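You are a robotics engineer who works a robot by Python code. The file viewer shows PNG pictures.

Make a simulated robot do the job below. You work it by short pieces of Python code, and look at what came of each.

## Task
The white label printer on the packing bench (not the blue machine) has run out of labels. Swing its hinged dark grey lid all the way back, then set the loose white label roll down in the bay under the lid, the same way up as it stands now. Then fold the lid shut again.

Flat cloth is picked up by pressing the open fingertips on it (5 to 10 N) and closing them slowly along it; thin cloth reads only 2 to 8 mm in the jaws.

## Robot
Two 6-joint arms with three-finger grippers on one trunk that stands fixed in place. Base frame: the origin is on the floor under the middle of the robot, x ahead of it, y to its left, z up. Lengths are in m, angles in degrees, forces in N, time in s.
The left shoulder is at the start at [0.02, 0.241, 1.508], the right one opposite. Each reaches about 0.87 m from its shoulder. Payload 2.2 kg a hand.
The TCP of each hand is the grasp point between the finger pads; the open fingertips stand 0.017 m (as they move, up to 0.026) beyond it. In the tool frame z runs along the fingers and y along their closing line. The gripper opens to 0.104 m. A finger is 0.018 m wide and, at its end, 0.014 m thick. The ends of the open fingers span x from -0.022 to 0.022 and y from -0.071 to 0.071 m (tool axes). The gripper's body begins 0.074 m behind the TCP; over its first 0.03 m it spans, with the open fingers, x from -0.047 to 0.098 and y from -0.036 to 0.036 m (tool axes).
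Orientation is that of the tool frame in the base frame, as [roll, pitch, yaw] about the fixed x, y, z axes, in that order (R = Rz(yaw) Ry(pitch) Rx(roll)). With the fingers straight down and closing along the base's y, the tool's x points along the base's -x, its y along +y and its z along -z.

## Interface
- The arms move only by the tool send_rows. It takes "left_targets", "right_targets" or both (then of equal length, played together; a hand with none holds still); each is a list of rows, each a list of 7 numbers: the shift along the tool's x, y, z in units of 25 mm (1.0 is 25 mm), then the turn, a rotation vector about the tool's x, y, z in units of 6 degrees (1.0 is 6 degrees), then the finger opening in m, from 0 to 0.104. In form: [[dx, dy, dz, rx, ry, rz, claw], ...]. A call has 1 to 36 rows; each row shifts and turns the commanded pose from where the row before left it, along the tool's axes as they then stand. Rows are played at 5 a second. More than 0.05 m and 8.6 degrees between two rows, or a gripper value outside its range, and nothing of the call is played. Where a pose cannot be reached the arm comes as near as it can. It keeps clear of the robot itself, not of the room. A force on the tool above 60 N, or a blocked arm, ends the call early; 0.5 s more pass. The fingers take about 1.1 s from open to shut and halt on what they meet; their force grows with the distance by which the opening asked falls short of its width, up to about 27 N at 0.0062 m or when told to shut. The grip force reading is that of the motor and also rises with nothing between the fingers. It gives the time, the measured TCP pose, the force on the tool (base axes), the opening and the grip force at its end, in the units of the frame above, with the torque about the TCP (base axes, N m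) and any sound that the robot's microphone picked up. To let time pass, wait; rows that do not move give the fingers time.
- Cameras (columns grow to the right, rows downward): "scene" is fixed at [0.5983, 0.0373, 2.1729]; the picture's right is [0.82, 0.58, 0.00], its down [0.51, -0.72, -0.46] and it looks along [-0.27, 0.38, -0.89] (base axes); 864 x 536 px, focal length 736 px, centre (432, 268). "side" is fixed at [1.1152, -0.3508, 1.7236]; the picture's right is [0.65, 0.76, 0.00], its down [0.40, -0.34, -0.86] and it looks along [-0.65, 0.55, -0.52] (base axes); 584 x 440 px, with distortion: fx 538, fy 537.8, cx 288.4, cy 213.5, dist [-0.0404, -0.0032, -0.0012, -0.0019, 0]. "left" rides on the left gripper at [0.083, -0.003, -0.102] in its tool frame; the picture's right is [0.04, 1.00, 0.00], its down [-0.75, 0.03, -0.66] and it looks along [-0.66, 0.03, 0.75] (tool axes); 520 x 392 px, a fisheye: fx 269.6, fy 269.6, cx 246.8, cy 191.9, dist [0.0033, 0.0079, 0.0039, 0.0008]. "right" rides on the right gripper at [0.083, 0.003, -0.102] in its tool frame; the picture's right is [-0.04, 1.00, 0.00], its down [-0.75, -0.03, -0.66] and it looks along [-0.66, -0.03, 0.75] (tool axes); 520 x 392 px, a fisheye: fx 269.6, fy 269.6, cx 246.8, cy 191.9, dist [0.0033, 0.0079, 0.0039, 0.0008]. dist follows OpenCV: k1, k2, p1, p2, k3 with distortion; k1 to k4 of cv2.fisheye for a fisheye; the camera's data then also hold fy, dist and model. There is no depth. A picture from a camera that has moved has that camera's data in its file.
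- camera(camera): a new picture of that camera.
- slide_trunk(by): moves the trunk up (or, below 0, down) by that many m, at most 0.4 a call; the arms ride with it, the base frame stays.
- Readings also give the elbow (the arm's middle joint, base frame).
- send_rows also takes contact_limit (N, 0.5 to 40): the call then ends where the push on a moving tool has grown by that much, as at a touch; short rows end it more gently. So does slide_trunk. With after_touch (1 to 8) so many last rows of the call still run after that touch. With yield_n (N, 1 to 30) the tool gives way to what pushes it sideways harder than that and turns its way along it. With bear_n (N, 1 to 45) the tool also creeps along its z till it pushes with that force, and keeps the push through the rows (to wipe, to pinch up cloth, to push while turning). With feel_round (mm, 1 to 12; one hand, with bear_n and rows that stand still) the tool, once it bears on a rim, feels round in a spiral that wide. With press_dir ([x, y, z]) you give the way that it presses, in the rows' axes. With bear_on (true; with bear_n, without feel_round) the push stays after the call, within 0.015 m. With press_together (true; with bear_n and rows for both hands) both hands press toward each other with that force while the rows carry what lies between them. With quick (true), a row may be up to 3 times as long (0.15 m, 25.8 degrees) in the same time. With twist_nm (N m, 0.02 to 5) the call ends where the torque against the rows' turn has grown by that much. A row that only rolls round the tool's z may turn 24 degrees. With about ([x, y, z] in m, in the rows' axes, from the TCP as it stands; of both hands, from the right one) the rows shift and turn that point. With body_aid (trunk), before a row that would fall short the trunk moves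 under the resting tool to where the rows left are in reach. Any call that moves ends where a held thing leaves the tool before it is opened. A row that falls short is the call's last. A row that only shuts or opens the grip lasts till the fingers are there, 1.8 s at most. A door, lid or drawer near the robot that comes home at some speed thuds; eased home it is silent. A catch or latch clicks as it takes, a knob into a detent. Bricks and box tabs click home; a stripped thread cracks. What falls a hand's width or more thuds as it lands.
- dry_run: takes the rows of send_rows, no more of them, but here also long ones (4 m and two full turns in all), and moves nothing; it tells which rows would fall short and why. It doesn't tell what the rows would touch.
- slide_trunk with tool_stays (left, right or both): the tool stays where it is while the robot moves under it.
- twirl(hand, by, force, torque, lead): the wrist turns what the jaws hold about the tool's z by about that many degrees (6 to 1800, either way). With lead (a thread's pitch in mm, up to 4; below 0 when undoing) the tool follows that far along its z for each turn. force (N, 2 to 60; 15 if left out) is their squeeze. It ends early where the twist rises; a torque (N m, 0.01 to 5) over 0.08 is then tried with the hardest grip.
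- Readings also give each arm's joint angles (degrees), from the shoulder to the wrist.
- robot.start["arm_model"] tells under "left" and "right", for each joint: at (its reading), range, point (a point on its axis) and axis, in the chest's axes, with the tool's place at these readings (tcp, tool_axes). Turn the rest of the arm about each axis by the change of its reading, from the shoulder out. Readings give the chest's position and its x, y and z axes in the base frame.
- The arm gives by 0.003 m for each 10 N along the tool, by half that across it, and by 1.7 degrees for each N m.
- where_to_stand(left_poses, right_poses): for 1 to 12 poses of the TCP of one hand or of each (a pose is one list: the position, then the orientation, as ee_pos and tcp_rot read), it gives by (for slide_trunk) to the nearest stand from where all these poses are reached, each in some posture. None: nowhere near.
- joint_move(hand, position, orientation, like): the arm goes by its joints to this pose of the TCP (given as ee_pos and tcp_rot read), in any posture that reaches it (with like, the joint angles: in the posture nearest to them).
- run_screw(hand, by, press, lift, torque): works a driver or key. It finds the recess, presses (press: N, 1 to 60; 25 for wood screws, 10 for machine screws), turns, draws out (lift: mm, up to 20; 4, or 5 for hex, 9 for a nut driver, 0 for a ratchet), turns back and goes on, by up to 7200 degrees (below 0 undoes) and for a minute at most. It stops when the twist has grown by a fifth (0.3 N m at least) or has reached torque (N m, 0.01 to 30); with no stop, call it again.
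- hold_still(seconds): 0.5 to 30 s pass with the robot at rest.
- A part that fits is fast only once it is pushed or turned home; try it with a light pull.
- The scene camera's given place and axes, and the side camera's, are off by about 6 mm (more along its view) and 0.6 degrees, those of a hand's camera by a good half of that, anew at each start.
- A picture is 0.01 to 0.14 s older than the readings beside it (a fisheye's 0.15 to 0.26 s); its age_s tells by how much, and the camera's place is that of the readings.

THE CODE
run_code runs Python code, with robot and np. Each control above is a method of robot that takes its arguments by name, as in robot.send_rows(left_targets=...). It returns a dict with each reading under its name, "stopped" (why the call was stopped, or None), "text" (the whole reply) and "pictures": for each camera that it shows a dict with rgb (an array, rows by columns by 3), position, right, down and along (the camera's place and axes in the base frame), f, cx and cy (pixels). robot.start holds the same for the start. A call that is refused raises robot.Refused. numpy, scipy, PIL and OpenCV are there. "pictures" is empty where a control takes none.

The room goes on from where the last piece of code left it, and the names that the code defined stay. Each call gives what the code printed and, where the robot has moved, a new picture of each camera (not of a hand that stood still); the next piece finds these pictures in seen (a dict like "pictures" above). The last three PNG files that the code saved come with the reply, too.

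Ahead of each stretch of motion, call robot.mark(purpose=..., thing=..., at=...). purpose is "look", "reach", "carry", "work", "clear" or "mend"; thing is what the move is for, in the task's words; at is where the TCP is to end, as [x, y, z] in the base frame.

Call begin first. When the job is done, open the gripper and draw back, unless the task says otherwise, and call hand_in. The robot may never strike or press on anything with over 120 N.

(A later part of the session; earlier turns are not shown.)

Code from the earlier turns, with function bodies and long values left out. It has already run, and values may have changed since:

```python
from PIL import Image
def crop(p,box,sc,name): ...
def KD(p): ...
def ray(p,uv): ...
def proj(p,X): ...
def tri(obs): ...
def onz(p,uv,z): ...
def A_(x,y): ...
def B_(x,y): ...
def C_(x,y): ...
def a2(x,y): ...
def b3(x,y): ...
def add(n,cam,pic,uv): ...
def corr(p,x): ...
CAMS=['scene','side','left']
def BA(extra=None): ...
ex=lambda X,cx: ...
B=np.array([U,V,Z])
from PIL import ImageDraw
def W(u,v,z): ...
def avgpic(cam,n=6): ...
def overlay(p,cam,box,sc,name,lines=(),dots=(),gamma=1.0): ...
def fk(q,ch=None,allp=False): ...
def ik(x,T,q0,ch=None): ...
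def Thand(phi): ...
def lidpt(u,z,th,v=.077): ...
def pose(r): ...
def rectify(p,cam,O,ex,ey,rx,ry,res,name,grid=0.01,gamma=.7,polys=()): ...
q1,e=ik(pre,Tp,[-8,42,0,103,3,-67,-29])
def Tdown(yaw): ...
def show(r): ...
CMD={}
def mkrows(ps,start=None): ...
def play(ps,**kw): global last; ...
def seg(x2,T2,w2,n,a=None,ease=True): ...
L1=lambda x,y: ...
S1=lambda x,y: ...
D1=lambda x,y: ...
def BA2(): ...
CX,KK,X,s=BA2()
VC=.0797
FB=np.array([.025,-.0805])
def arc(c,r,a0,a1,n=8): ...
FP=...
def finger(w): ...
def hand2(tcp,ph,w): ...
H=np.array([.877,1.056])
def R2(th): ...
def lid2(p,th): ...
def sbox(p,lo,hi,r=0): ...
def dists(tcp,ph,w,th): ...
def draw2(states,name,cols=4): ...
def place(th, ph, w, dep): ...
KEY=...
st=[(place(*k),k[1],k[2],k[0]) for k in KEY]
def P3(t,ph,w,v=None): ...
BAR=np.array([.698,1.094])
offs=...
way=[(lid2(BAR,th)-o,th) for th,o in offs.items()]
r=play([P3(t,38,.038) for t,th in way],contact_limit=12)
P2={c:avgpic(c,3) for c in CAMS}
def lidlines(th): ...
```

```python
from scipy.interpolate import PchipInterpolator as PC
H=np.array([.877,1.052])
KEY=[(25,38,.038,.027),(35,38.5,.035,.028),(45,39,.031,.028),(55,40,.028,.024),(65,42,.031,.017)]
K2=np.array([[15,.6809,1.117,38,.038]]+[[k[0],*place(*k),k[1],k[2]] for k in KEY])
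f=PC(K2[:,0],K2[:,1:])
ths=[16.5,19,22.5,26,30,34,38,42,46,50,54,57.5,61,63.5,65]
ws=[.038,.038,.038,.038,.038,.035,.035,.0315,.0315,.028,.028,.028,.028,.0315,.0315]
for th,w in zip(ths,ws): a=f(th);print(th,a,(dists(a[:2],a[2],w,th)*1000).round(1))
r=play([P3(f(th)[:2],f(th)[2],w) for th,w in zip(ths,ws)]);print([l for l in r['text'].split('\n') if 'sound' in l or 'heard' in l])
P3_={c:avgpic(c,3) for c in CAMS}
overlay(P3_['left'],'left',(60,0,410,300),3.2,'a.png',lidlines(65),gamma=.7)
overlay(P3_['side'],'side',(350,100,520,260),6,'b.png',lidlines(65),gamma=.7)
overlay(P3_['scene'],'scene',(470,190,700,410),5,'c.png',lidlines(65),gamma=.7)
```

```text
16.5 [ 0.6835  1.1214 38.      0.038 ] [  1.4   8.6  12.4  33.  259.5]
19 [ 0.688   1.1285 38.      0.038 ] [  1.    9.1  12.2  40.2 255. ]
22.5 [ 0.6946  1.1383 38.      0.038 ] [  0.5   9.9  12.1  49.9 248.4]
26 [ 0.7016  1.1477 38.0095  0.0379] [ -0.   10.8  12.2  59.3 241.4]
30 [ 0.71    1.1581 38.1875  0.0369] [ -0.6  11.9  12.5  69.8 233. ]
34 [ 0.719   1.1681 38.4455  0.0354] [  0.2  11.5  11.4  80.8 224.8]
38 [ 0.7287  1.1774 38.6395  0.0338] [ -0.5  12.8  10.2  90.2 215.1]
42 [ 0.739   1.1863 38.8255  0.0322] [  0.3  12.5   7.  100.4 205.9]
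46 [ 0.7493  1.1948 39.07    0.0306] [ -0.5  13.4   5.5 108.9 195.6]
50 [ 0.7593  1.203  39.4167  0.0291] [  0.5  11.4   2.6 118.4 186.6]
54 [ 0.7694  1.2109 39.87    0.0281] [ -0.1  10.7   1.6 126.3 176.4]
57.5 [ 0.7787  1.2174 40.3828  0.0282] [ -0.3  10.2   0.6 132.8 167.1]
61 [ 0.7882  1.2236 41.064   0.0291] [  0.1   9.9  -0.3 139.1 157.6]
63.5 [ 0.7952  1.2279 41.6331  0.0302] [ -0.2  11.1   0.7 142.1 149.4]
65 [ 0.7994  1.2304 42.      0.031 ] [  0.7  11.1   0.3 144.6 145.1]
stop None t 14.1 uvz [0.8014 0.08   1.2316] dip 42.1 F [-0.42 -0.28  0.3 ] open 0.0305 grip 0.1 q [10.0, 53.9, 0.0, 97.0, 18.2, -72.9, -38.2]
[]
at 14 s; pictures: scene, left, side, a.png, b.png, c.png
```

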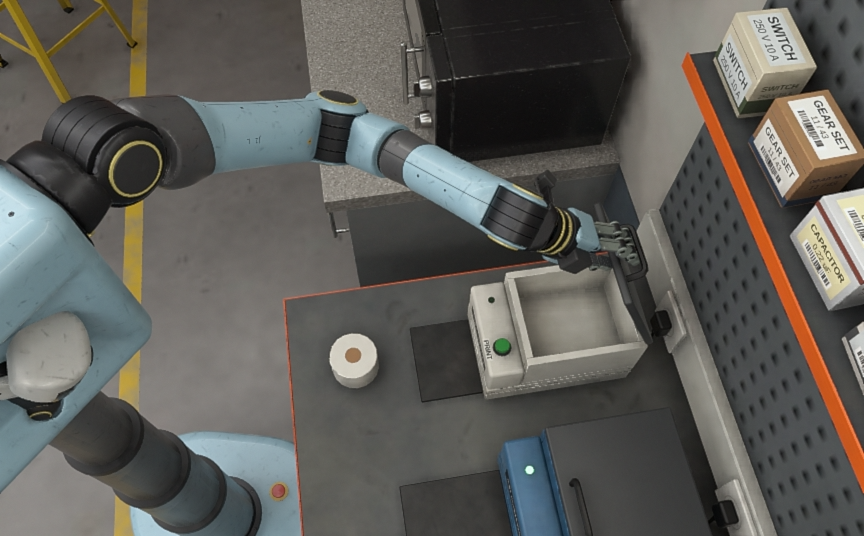

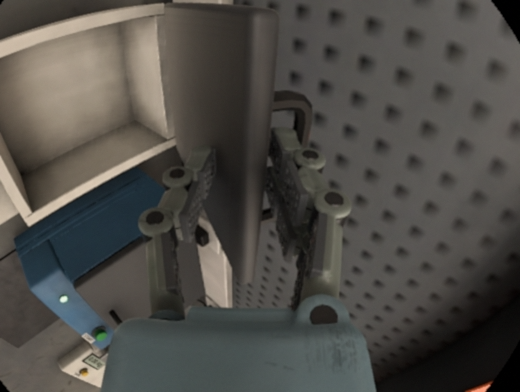

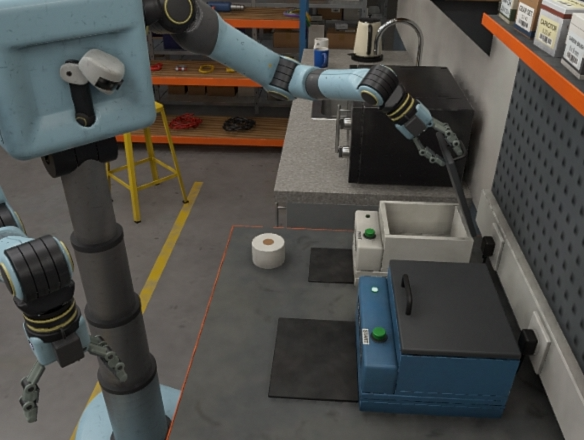

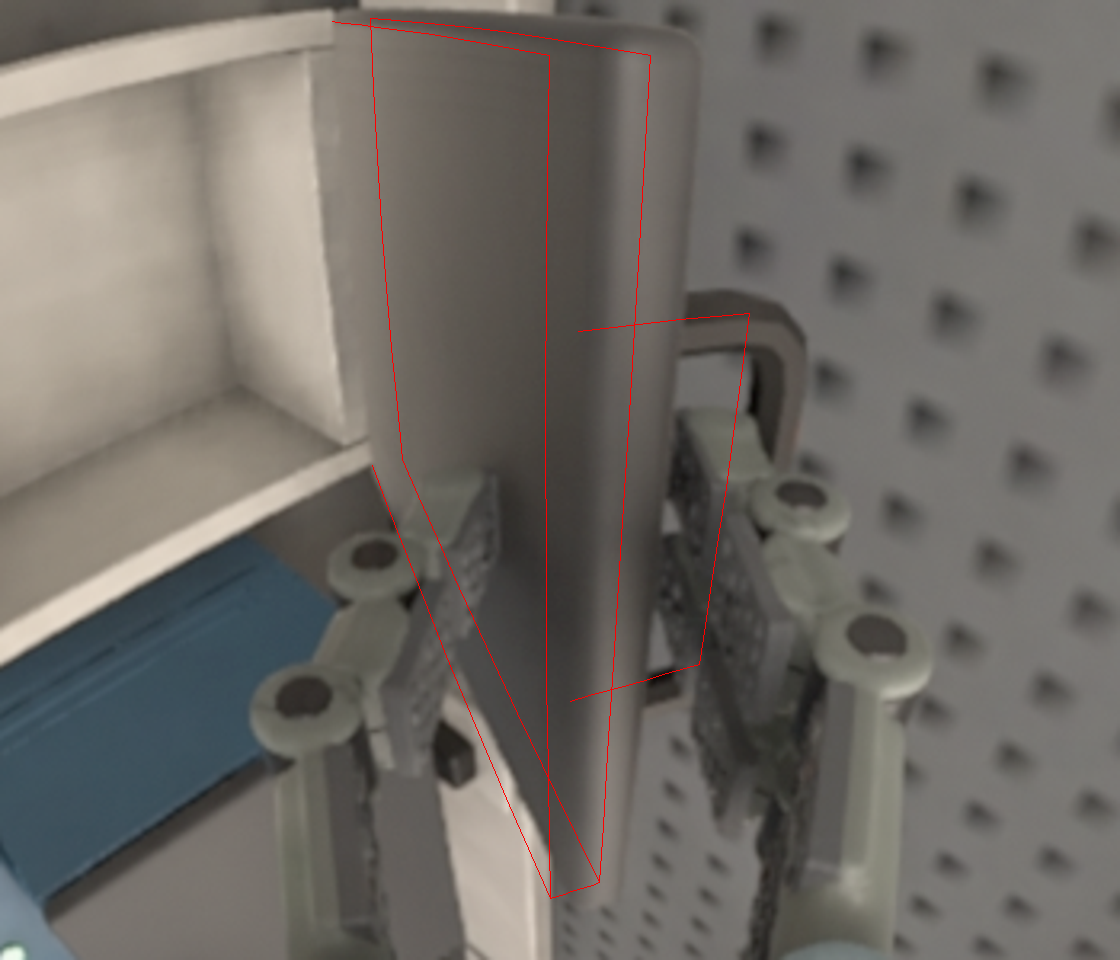

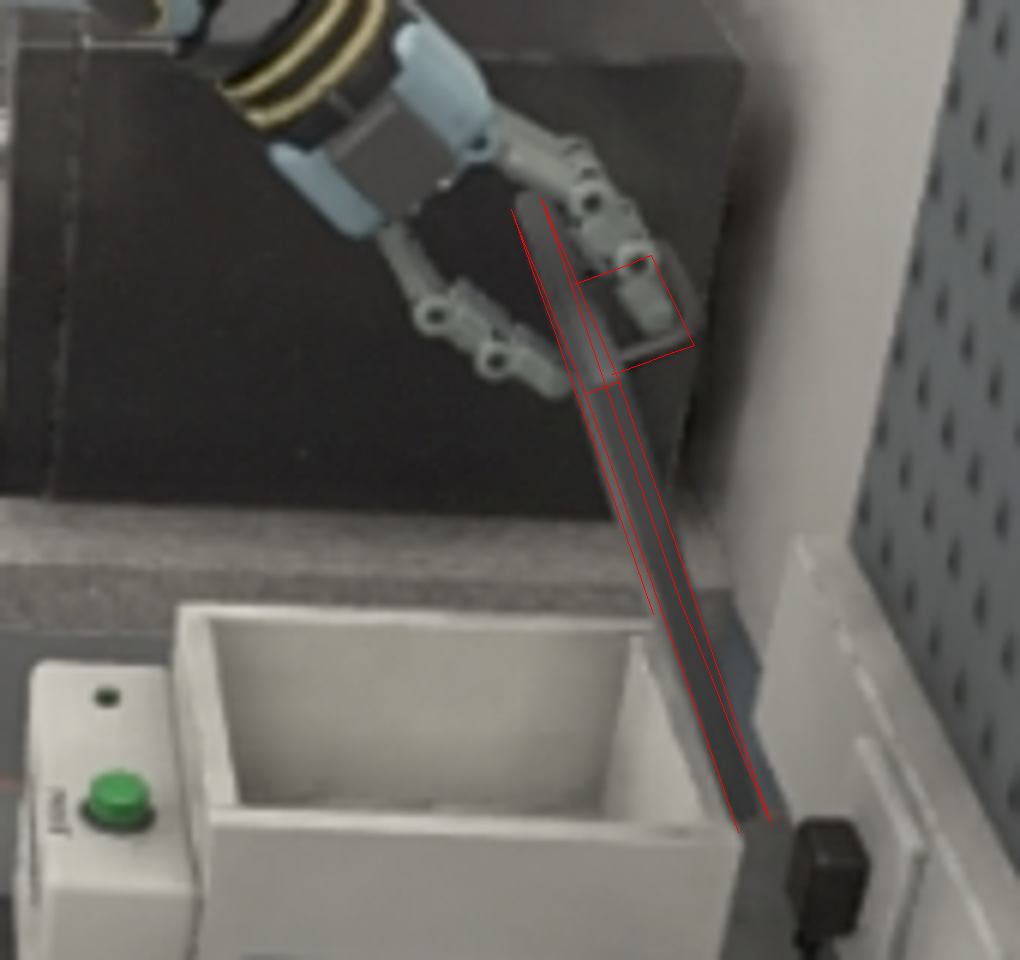

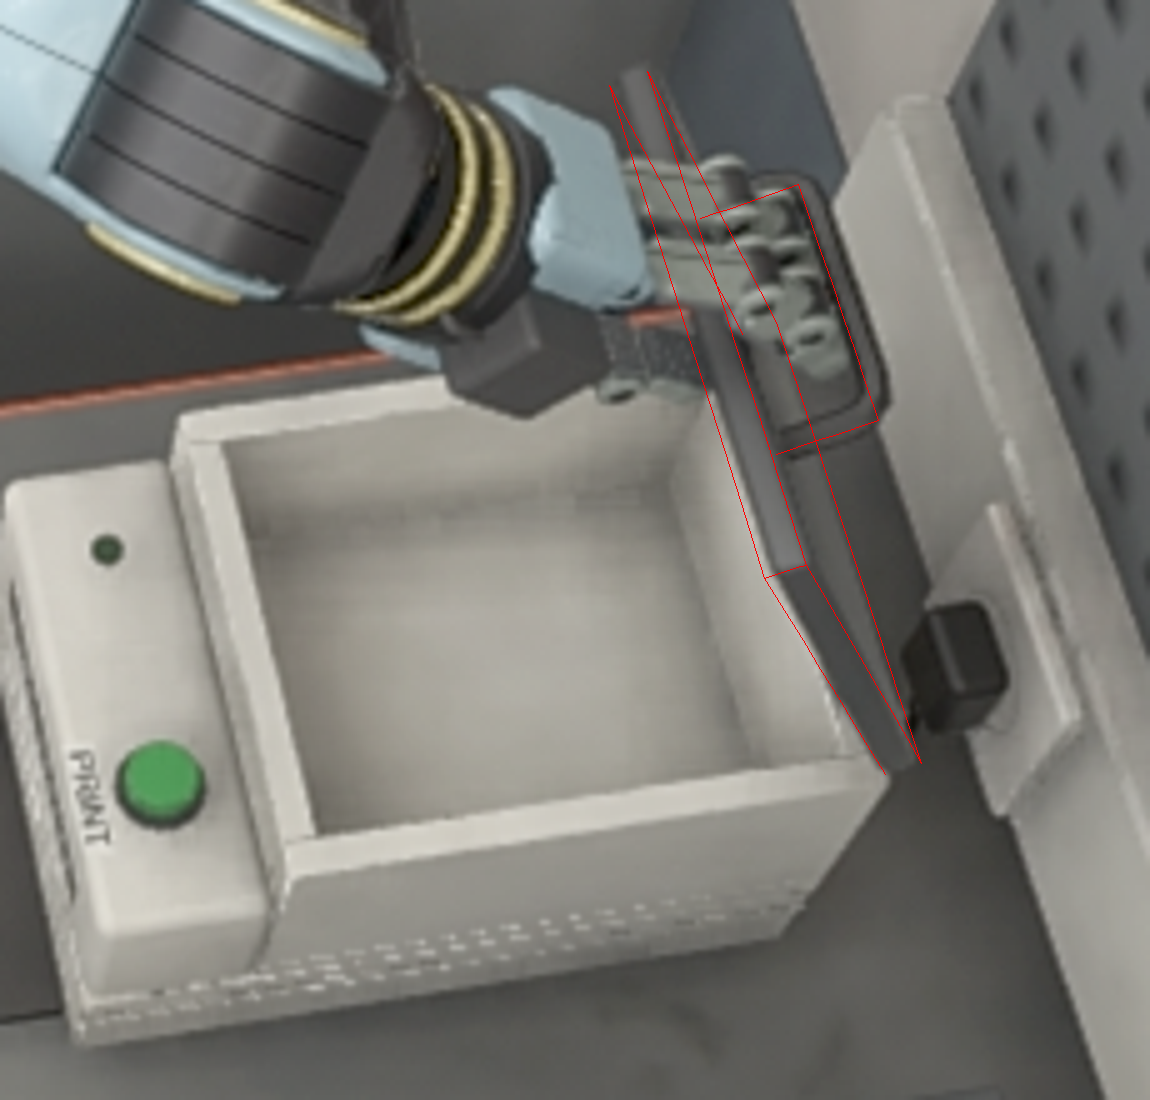

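```python
KEY3=[(72,43.5,.035,.0145),(80,46,.040,.012),(90,49,.046,.010),(100,52,.052,.0075),(110,55,.058,.005)]
K3=np.array([[65,.7994,1.2304,42,.0315]]+[[k[0],*place(*k),k[1],k[2]] for k in KEY3])
f3=PC(K3[:,0],K3[:,1:])
ths=[67,70,73.5,77,80.5,84,87,89.5,91.5];ws=[.0315,.035,.035,.039,.039,.043,.043,.047,.047]
ths2=[93,94.5,96,97.5,99,100.5,102,103.5,105,106.5,108,109.5];ws2=[.047,.0505,.0505,.0505,.0505,.054,.054,.054,.054,.0575,.0575,.0575]
for th,w in zip(ths+ths2,ws+ws2): a=f3(th);print(th,a,(dists(a[:2],a[2],w,th)*1000).round(1))
r=play([P3(f3(th)[:2],f3(th)[2],w) for th,w in zip(ths,ws)])
if not r['stopped'] and np.linalg.norm(r['left_force'])<4:
    r=play([P3(f3(th)[:2],f3(th)[2],w) for th,w in zip(ths2,ws2)],contact_limit=3)
print(r['text'])
P4={c:avgpic(c,3) for c in CAMS}
b=B@pose(r)[0];TH=min(np.arange(65,110,.25),key=lambda t:np.linalg.norm(f3(t)[:2]-b[[0,2]]));print(TH)
overlay(P4['left'],'left',(60,0,410,300),3.2,'a.png',lidlines(TH),gamma=.7)
overlay(P4['side'],'side',(390,90,560,260),6,'b.png',lidlines(TH),gamma=.7)
overlay(P4['scene'],'scene',(540,170,770,400),5,'c.png',lidlines(TH),gamma=.7)
```

```text
67 [ 0.8056  1.2326 42.3659  0.0324] [  1.2  10.7  -0.2 146.8 139. ]
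70 [ 0.815   1.2355 43.013   0.0339] [  1.5  11.6   0.5 148.5 128.4]
73.5 [ 0.8261  1.238  43.9114  0.0359] [  2.2  10.8  -0.4 151.  117.2]
77 [ 0.8375  1.24   45.028   0.0381] [  3.   11.8   0.3 151.9 104.4]
80.5 [ 0.8487  1.2408 46.1529  0.0403] [  3.3  10.8  -0.4 152.7  93. ]
84 [ 0.8599  1.2404 47.2091  0.0424] [  3.4  10.9   0.4 151.2  80.4]
87 [ 0.8694  1.2396 48.104   0.0442] [  3.6   9.7  -0.4 150.6  70.8]
89.5 [ 0.8772  1.2389 48.8502  0.0457] [  4.   10.3   0.6 148.8  61.5]
91.5 [ 0.8833  1.2382 49.45    0.0469] [  4.4   9.5   0.2 148.1  55.4]
93 [ 0.8879  1.2373 49.9     0.0478] [  4.6   8.8  -0.2 147.4  50.8]
94.5 [ 0.8924  1.2363 50.35    0.0487] [  4.8   9.5   0.8 145.5  45. ]
96 [ 0.8968  1.2352 50.8     0.0496] [  4.9   8.7   0.4 144.6  40.5]
97.5 [ 0.9012  1.2339 51.25    0.0505] [  5.1   7.9   0.1 143.7  36.1]
99 [ 0.9055  1.2326 51.7     0.0514] [  5.4   7.2  -0.2 142.8  31.7]
100.5 [ 0.9098  1.2312 52.15    0.0523] [  5.8   7.8   0.7 141.   26.2]
102 [ 0.9139  1.2298 52.6     0.0532] [  6.1   7.    0.5 140.2  22. ]
103.5 [ 0.918   1.2282 53.05    0.0541] [  6.4   6.3   0.2 139.3  17.8]
105 [ 0.9221  1.2265 53.5     0.055 ] [  6.7   5.5  -0.1 138.5  13.7]
106.5 [ 0.9261  1.2246 53.95    0.0559] [  7.3   6.    0.7 136.4   8.4]
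108 [ 0.93    1.2227 54.4     0.0568] [  7.6   5.2   0.4 135.5   4.4]
109.5 [ 0.9339  1.2206 54.85    0.0577] [  7.9   4.3   0.  134.6   0.5]
stop None t 16.5 uvz [0.8857 0.0791 1.2379] dip 49.4 F [-0.07 -0.78  0.3 ] open 0.0465 grip 0.0 q [33.3, 45.4, 0.0, 69.7, 18.8, -72.6, -60.4]
stop stopped in row 6 (left hand): the force on the tool changed by as much as was asked; the commanded pose now lies on the row's line, as far along as the tool got t 18.2 uvz [0.9051 0.0806 1.2339] dip 51.9 F [ 0.35 -0.78 -1.4 ] open 0.0536 grip 0.1 q [40.4, 43.2, 0.0, 59.9, 17.3, -71.4, -65.5]
t: 18.2
left_ee_pos: [0.583, 0.697, 1.2339]
left_tcp_rot: [141.9, -0.2, 135.2]
left_force: [0.8, -0.3, -1.4]
left_ft_torque: [0.02, 0.01, -0.01]
left_opening: 0.0536
left_finger_force: 0.1
left_joint angles: [40.4, 43.2, 0.0, 59.9, 17.3, -71.4, -65.5]
left_elbow: [0.2042, 0.4746, 1.3378]
right_ee_pos: [0.5148, -0.2411, 1.1169]
right_tcp_rot: [180.0, -0.1, -180.0]
right_force: [0.1, -0.4, 0.3]
right_ft_torque: [-0.01, -0.01, 0.01]
right_opening: 0.1039
right_finger_force: 0.1
right_joint angles: [29.4, 0.0, 0.0, 85.6, 0.0, -114.9, 0.0]
right_elbow: [0.2135, -0.2403, 1.2261]
left joints allow a turn about the tool's z of: [100.0, -230.0]
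trunk travel left (down, up): [-0.7, 0.042]
chest position: [0.0009, -0.0003, 1.5071]
chest axes: [[1.0, 0.0, -0.0008], [0.0, 1.0, -0.0002], [0.0008, 0.0002, 1.0]]
stopped in row 6 (left hand): the force on the tool changed by as much as was asked; the commanded pose now lies on the row's line, as far along as the tool got
98.75
at 18 s; pictures: scene, left, side, a.png, b.png, c.png
```

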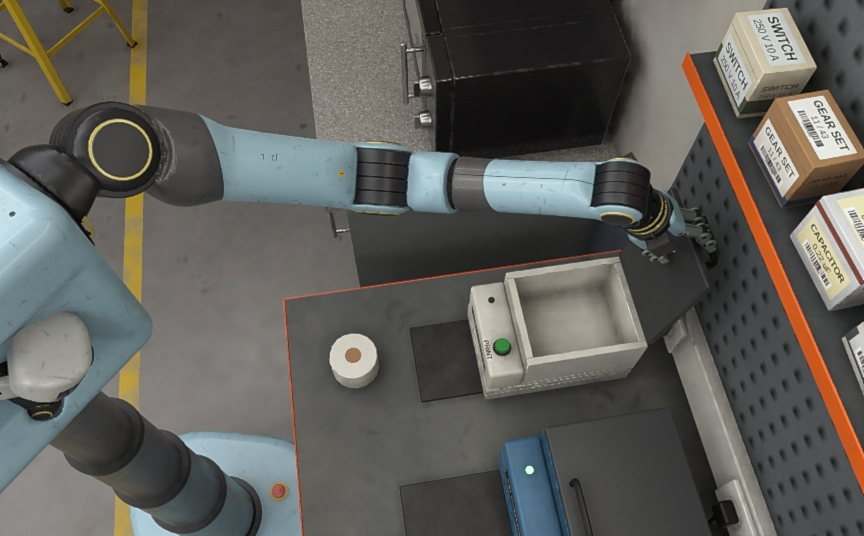

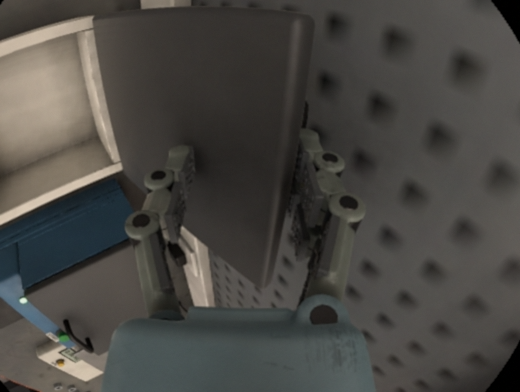

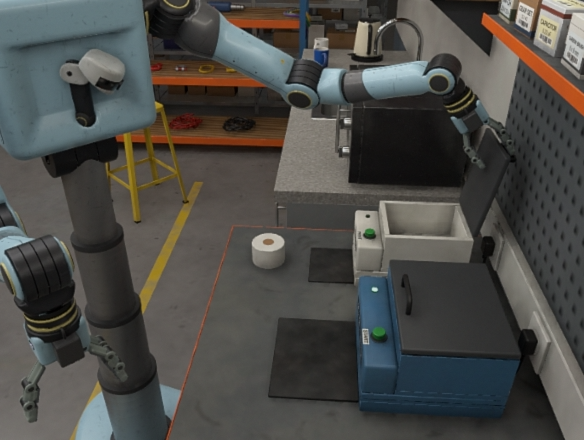

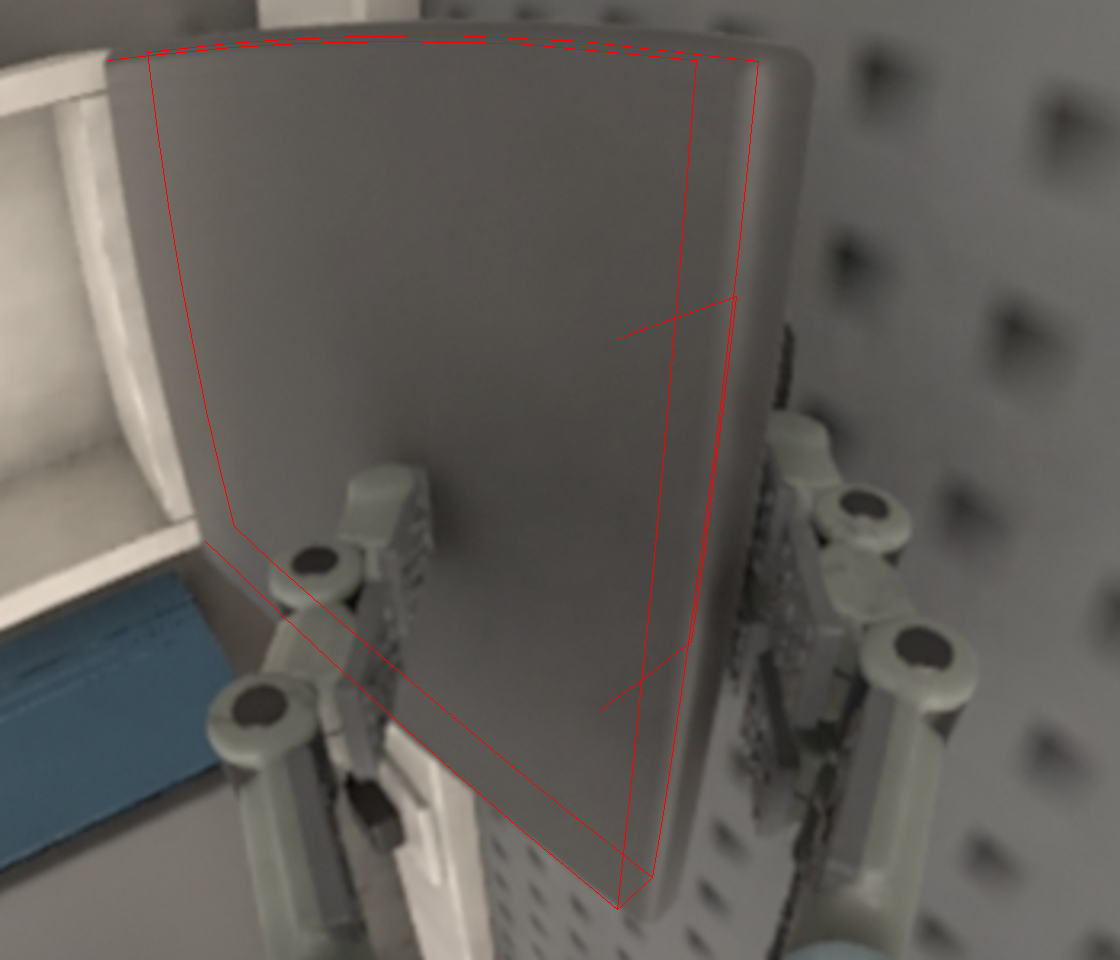

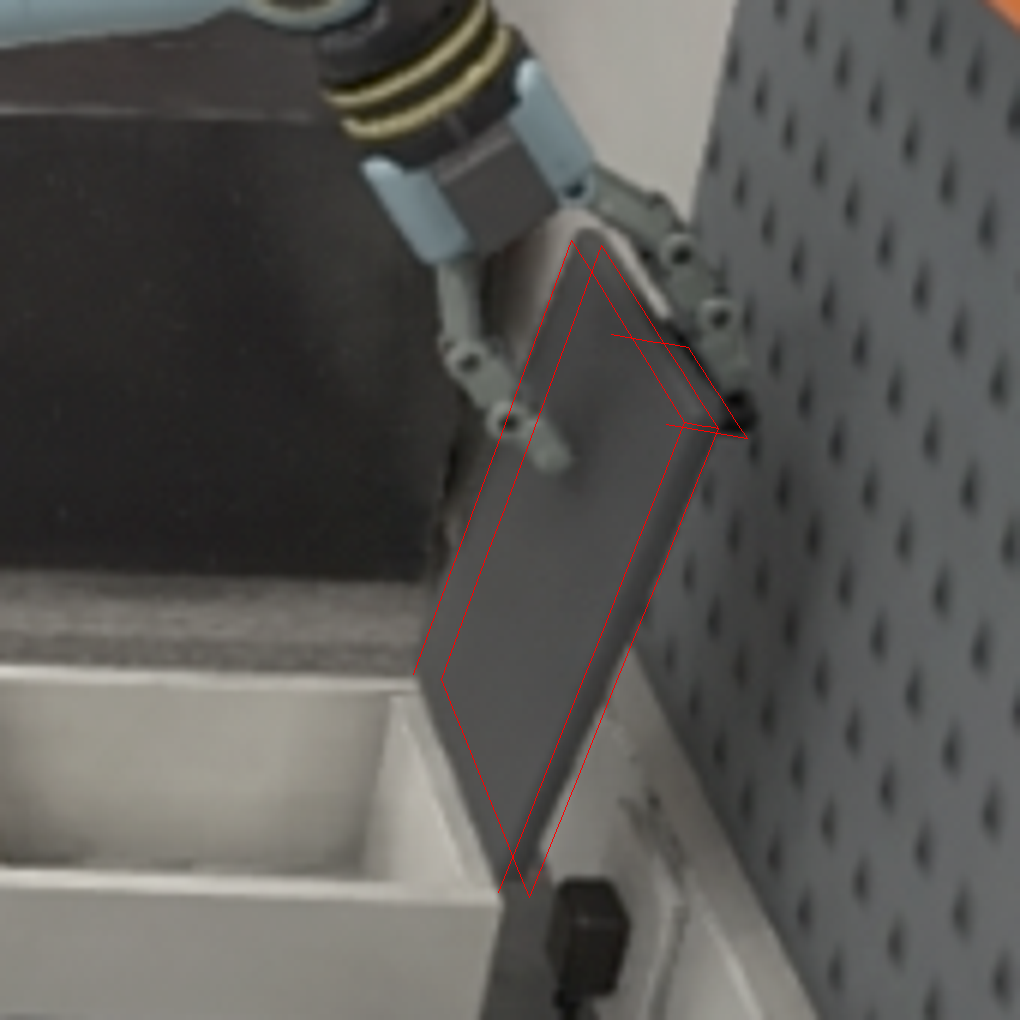

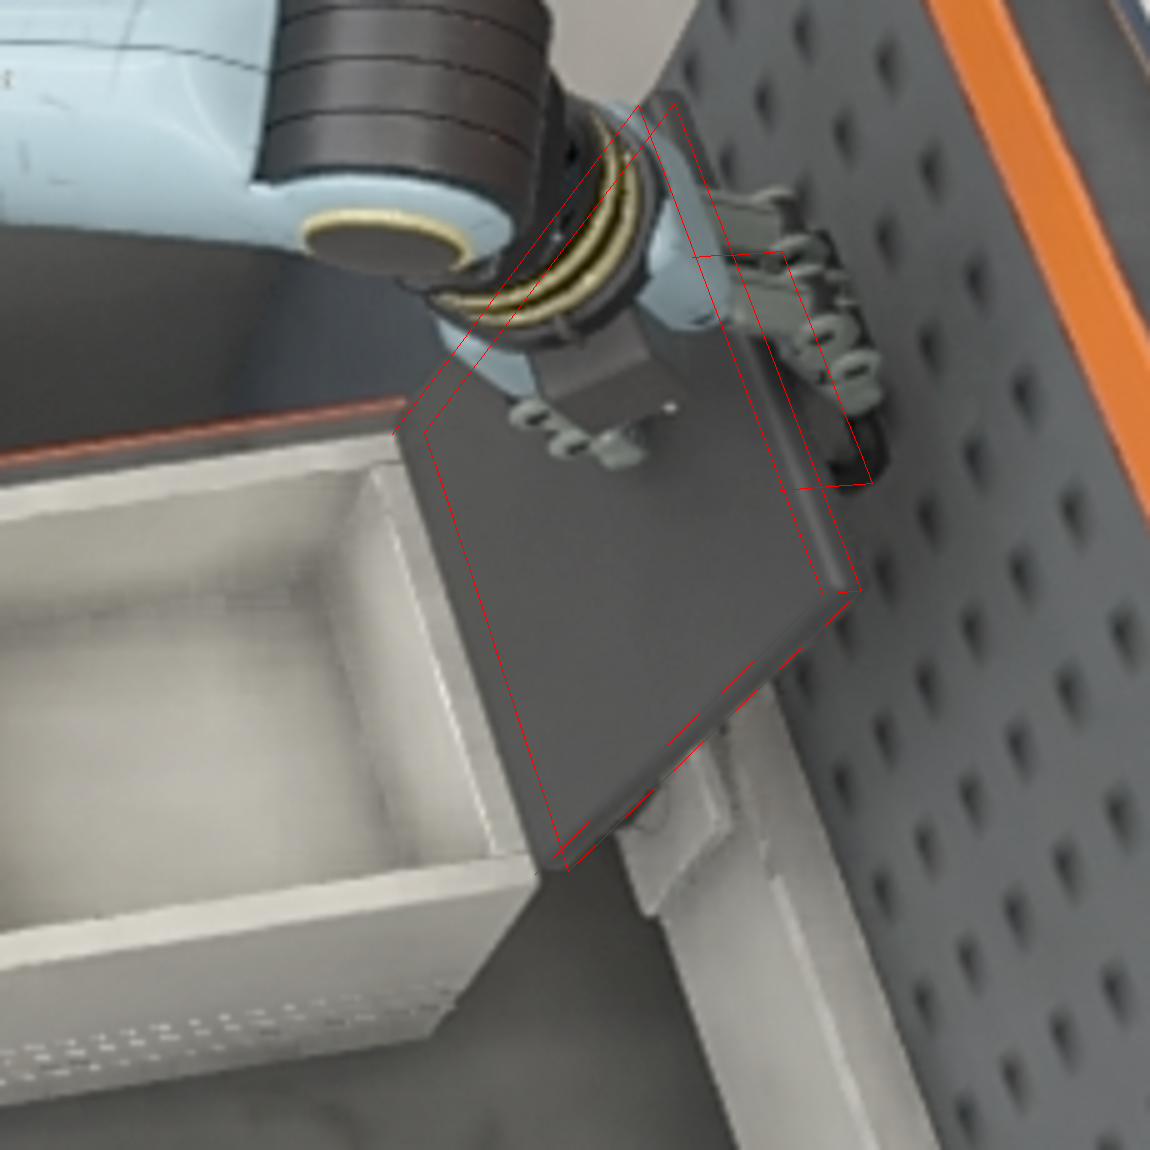

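```python
def tric(obs): 
    x,e=tri([(corr(p,CX[c]),uv) for c,p,uv in obs]);return B@x,e
def cv(box,sc,x,y): return (box[0]+x/sc-.5,box[1]+y/sc-.5)
l4=lambda x,y:('left',P4['left'],cv((60,0),3.2,x,y));d4=lambda x,y:('side',P4['side'],cv((390,90),6,x,y));s4=lambda x,y:('scene',P4['scene'],cv((540,170),5,x,y))
print('top right mid',tric([l4(656,920),d4(706,422),s4(846,590)]))
print('top left mid',tric([l4(787,52),d4(590,230),s4(664,92)]))
l3=lambda x,y:('left',P3_['left'],cv((60,0),3.2,x,y));d3=lambda x,y:('side',P3_['side'],cv((350,100),6,x,y));s3=lambda x,y:('scene',P3_['scene'],cv((470,190),5,x,y))
print('66 right',tric([l3(594,905),d3(605,385),s3(790,567)]));print('66 left',tric([l3(655,30),d3(530,194),s3(634,66)]))
print('bay BL',tric([l3(305,50),d3(632,634)]));print('bay BR',tric([l3(345,447),d3(695,826),s3(845,757)]))
print('bay FL',tric([d3(210,617),s3(221,440)]));print('bay FR',tric([d3(240,808),s3(317,836)]))
print('floor BR',tric([l3(238,385),s3(752,800)]))
for nm,o in (('floorBR',l3(238,385)),('floorBL',s3(668,478))):
    oo,dd=ray(corr(o[1],CX[o[0]]),o[2]);oo=B@oo;dd=B@dd
    for z in (.94,.95,.96,.97): print(nm,oo+dd*(z-oo[2])/dd[2])
H=np.array([.877,1.057]);b=B@pose(last)[0]
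for th in (99,100,101,102): print(th,lid2([.679,1.0585],th),(dists(b[[0,2]],51.9,.0536,th)*1000).round(1))
for th in (66,67): print(th,lid2([.679,1.0585],th))
circ=lambda u,v,z,r:[W(u+r*np.cos(a),v+r*np.sin(a),z) for a in np.linspace(0,2*np.pi,25)]
RL=[circ(.3995,.0956,.954,.04),circ(.3995,.0956,.9,.04)]
overlay(P4['scene'],'scene',(310,315,400,405),9,'a.png',RL);overlay(P4['side'],'side',(235,220,305,280),12,'b.png',RL)
crop(P4['left'],(140,100,380,300),5,'c.png')
```

```text
top right mid (array([ 0.9128, -0.0059,  1.2519]), [array([-2.6, -1.4]), array([ 0., -1.]), array([1. , 0.7])])
top left mid (array([0.9145, 0.1639, 1.252 ]), [array([-4. ,  0.9]), array([ 0.3, -0.2]), array([ 0.2, -0.5])])
66 right (array([ 0.7991, -0.0044,  1.2377]), [array([-1.9, -0.8]), array([ 0.2, -0.8]), array([0.3, 0.7])])
66 left (array([0.8007, 0.1651, 1.2379]), [array([-4.3,  1.4]), array([ 0.2, -0.2]), array([ 0.3, -0.5])])
bay BL (array([0.8682, 0.1543, 1.0472]), [array([-1. ,  0.2]), array([ 0.4, -0.1])])
bay BR (array([0.8664, 0.0074, 1.0477]), [array([-1.3,  0.6]), array([ 1.2, -0.1]), array([-0.8, -0.3])])
bay FL (array([0.691 , 0.1534, 1.048 ]), [array([-0. ,  0.1]), array([ 0.1, -0. ])])
bay FR (array([0.6912, 0.008 , 1.0471]), [array([-0.2,  0.1]), array([ 0.2, -0. ])])
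floor BR (array([0.8555, 0.019 , 0.9847]), [array([-0.7,  0.2]), array([ 0.5, -0.2])])
floorBR [ 0.8753 -0.0024  0.94  ]
floorBR [0.8711 0.0024 0.95  ]
floorBR [0.8669 0.0072 0.96  ]
floorBR [0.8627 0.0119 0.97  ]
floorBL [0.8747 0.1635 0.94  ]
floorBL [0.8713 0.159  0.95  ]
floorBL [0.8679 0.1545 0.96  ]
floorBL [0.8645 0.1499 0.97  ]
99 [0.9095 1.2523] [ -0.6   9.2  -4.2 143.2  31. ]
100 [0.9129 1.2517] [  1.7   6.9  -1.7 143.2  31. ]
101 [0.9163 1.2511] [  4.5   4.7   0.8 143.2  31. ]
102 [0.9196 1.2504] [  7.3   2.6   3.3 143.2  31. ]
66 [0.7978 1.2385]
67 [0.801  1.2398]
at 18 s; pictures: a.png, b.png, c.png
```

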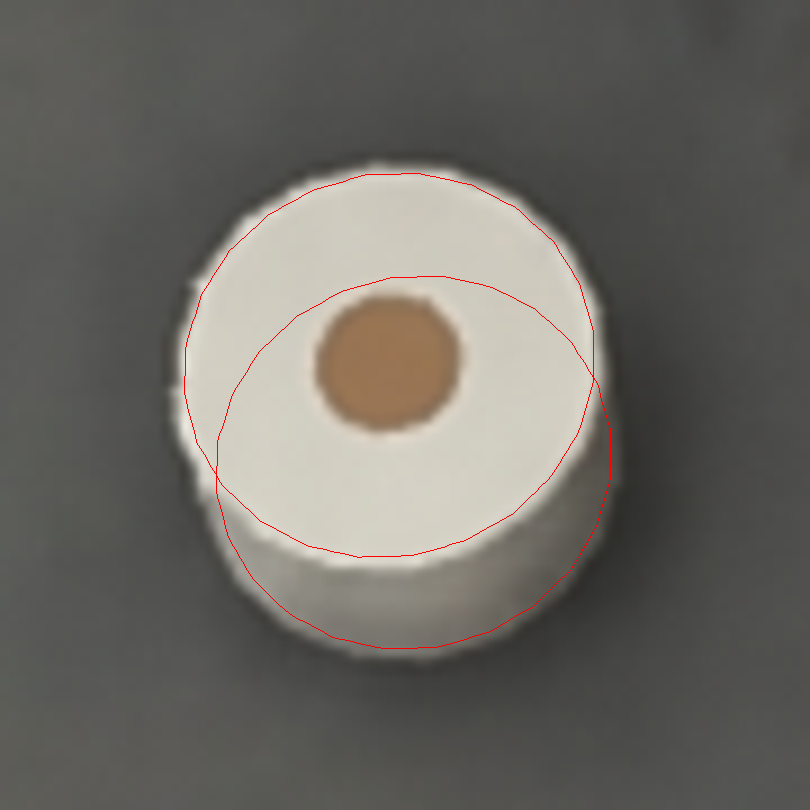

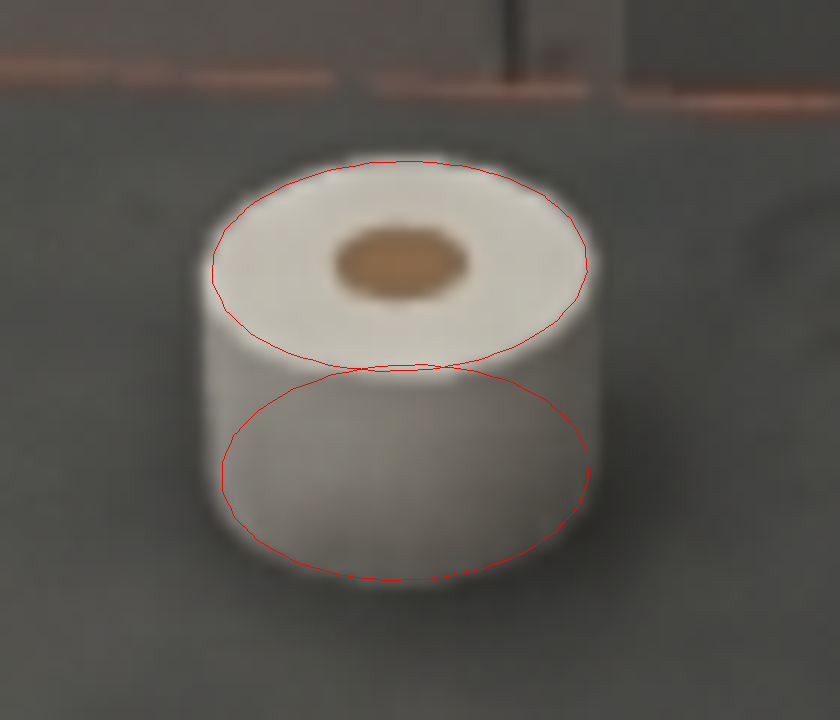

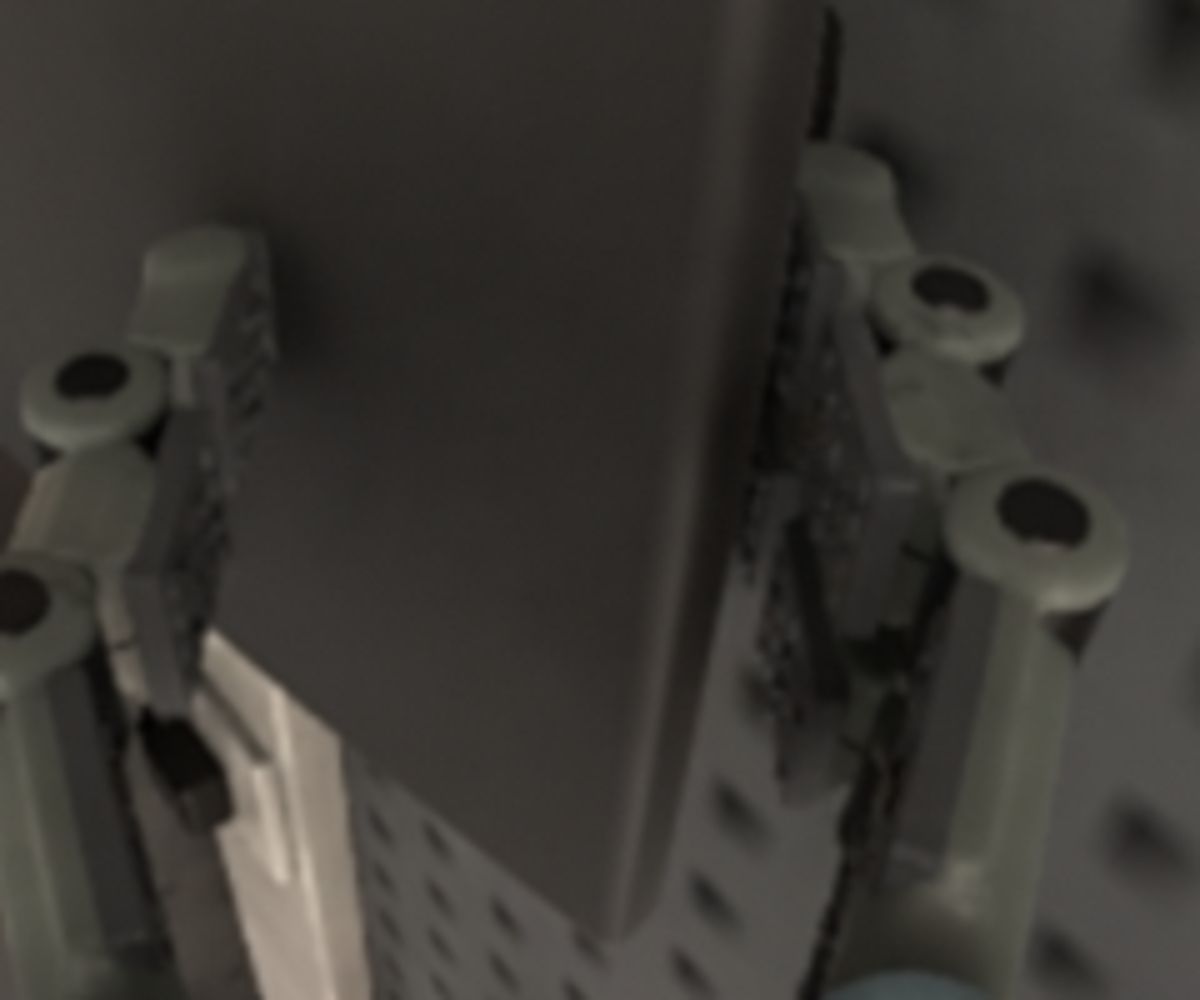

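```python
from scipy.interpolate import CubicSpline
def spline(keys,n,e0=True,e1=True):
    K=np.array(keys,float)  # u,v,z,ph,w
    d=np.r_[0,np.cumsum(np.linalg.norm(np.diff(K[:,:3],axis=0),axis=1))];g=PC(d/d[-1],K)
    t=np.arange(1,n+1)/n
    s=(1-np.cos(np.pi*t))/2 if e0 and e1 else (1-np.cos(np.pi*t/2) if e0 else (np.sin(np.pi*t/2) if e1 else t))
    s=.85*s+.15*t
    return g(s)
toP=lambda A:[(W(*a[:3]),Thand(a[3]),min(.104,a[4])) for a in A]
b=B@CMD['x']
A1=spline([[*b,51.9,.054],[.893,.080,1.2535,52,.054],[.874,.080,1.271,52,.058]],5,e1=False)
for a in A1: print(a,(dists(a[[0,2]],a[3],a[4],100.2)*1000).round(1))
A2=spline([A1[-1],[.80,.081,1.268,55,.075],[.62,.087,1.19,70,.104],[.46,.094,1.085,86,.104],[.407,.0956,1.03,90,.104],[.3995,.0956,1.0,90,.104]],20)
for a in A2[:5]: print(a,(dists(a[[0,2]],a[3],a[4],100.2)*1000).round(1))
rows=mkrows(toP(A1)+toP(A2));print(np.linalg.norm(np.array(rows)[:,:3],axis=1).max()*.025)
dr=robot.dry_run(left_targets=rows);print(dr['text'])
print(ik(W(.779,.081,1.012),Thand(90),q1))
```

```text
[ 0.9035  0.0805  1.2371 51.9223  0.054 ] [  5.8   7.4   1.1 146.2  32.4]
[ 0.8999  0.0802  1.2436 51.9651  0.054 ] [ 13.2   8.6   5.8 152.5  36. ]
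[ 0.8939  0.08    1.2523 51.9994  0.054 ] [ 23.7   9.2  13.3 161.   42. ]
[ 0.8853  0.08    1.2618 52.      0.055 ] [ 36.5  10.2  23.8 170.3  50.3]
[ 0.874  0.08   1.271 52.     0.058] [ 50.7  18.   37.6 178.7  60.6]
[ 0.8666  0.0801  1.271  52.229   0.0598] [ 55.3  18.6  45.6 178.3  67.4]
[ 0.8533  0.0802  1.2707 52.6789  0.0631] [ 63.6  24.3  60.2 177.4  79.5]
[ 0.8343  0.0804  1.27   53.4024  0.0676] [ 76.5  36.   80.9 175.9  96.9]
[ 0.8105  0.0808  1.2687 54.4699  0.0729] [ 94.3  53.4 106.9 174.  118.7]
[ 0.7826  0.0814  1.2659 55.9944  0.0785] [116.   75.8 137.2 170.9 144.4]
0.04243142801137732
every row is in reach
(array([ 52.996 ,  33.8486,   0.    ,  10.5519,  20.9276, -69.8158,
       -80.6925]), np.float64(0.05423506684975759))
at 18 s; pictures: scene, side
```

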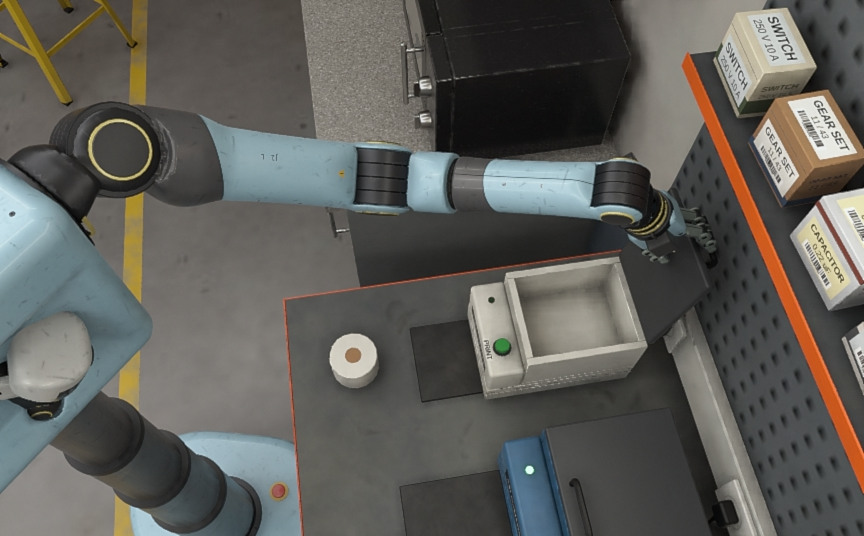

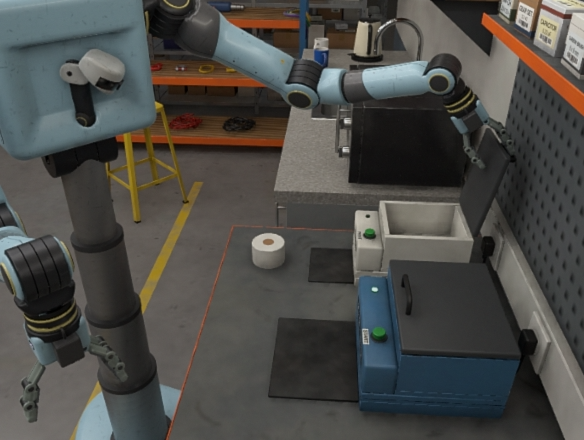

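```python
A2=spline([A1[-1],[.80,.081,1.268,55,.075],[.62,.087,1.20,70,.104],[.46,.094,1.10,86,.104],[.409,.0956,1.052,90,.104],[.3995,.0956,1.024,90,.104]],19)
robot.mark(purpose='clear',thing='hinged dark grey lid',at=W(*A1[-1][:3]).tolist())
r=play(toP(A1))
if not r['stopped']:
    robot.mark(purpose='reach',thing='white label roll',at=W(.3995,.0956,.953).tolist())
    r=play(toP(A2))
P5={c:avgpic(c,3) for c in CAMS}
RL=[circ(.3995,.0956,.954,.0418),circ(.3995,.0956,.9,.0418),circ(.3995,.0956,.954,.014)]
overlay(P5['left'],'left',(60,40,440,340),3,'a.png',RL)
overlay(P5['side'],'side',(390,90,560,260),6,'b.png',lidlines(100),gamma=.7)
overlay(P5['scene'],'scene',(540,170,770,400),5,'c.png',lidlines(100),gamma=.7)
```

```text
stop None t 20.5 uvz [0.8709 0.0798 1.2709] dip 51.8 F [ 0.14  0.57 -0.3 ] open 0.0575 grip 0.0 q [35.0, 47.3, 0.0, 73.6, 21.7, -79.9, -60.5]
stop None t 24.6 uvz [0.3972 0.0968 1.0234] dip 90.0 F [-0.07 -0.49 -0.4 ] open 0.1042 grip 0.1 q [-29.8, 37.5, 0.0, 126.9, 31.7, -90.8, -23.7]
at 25 s; pictures: scene, left, side, a.png, b.png, c.png
```

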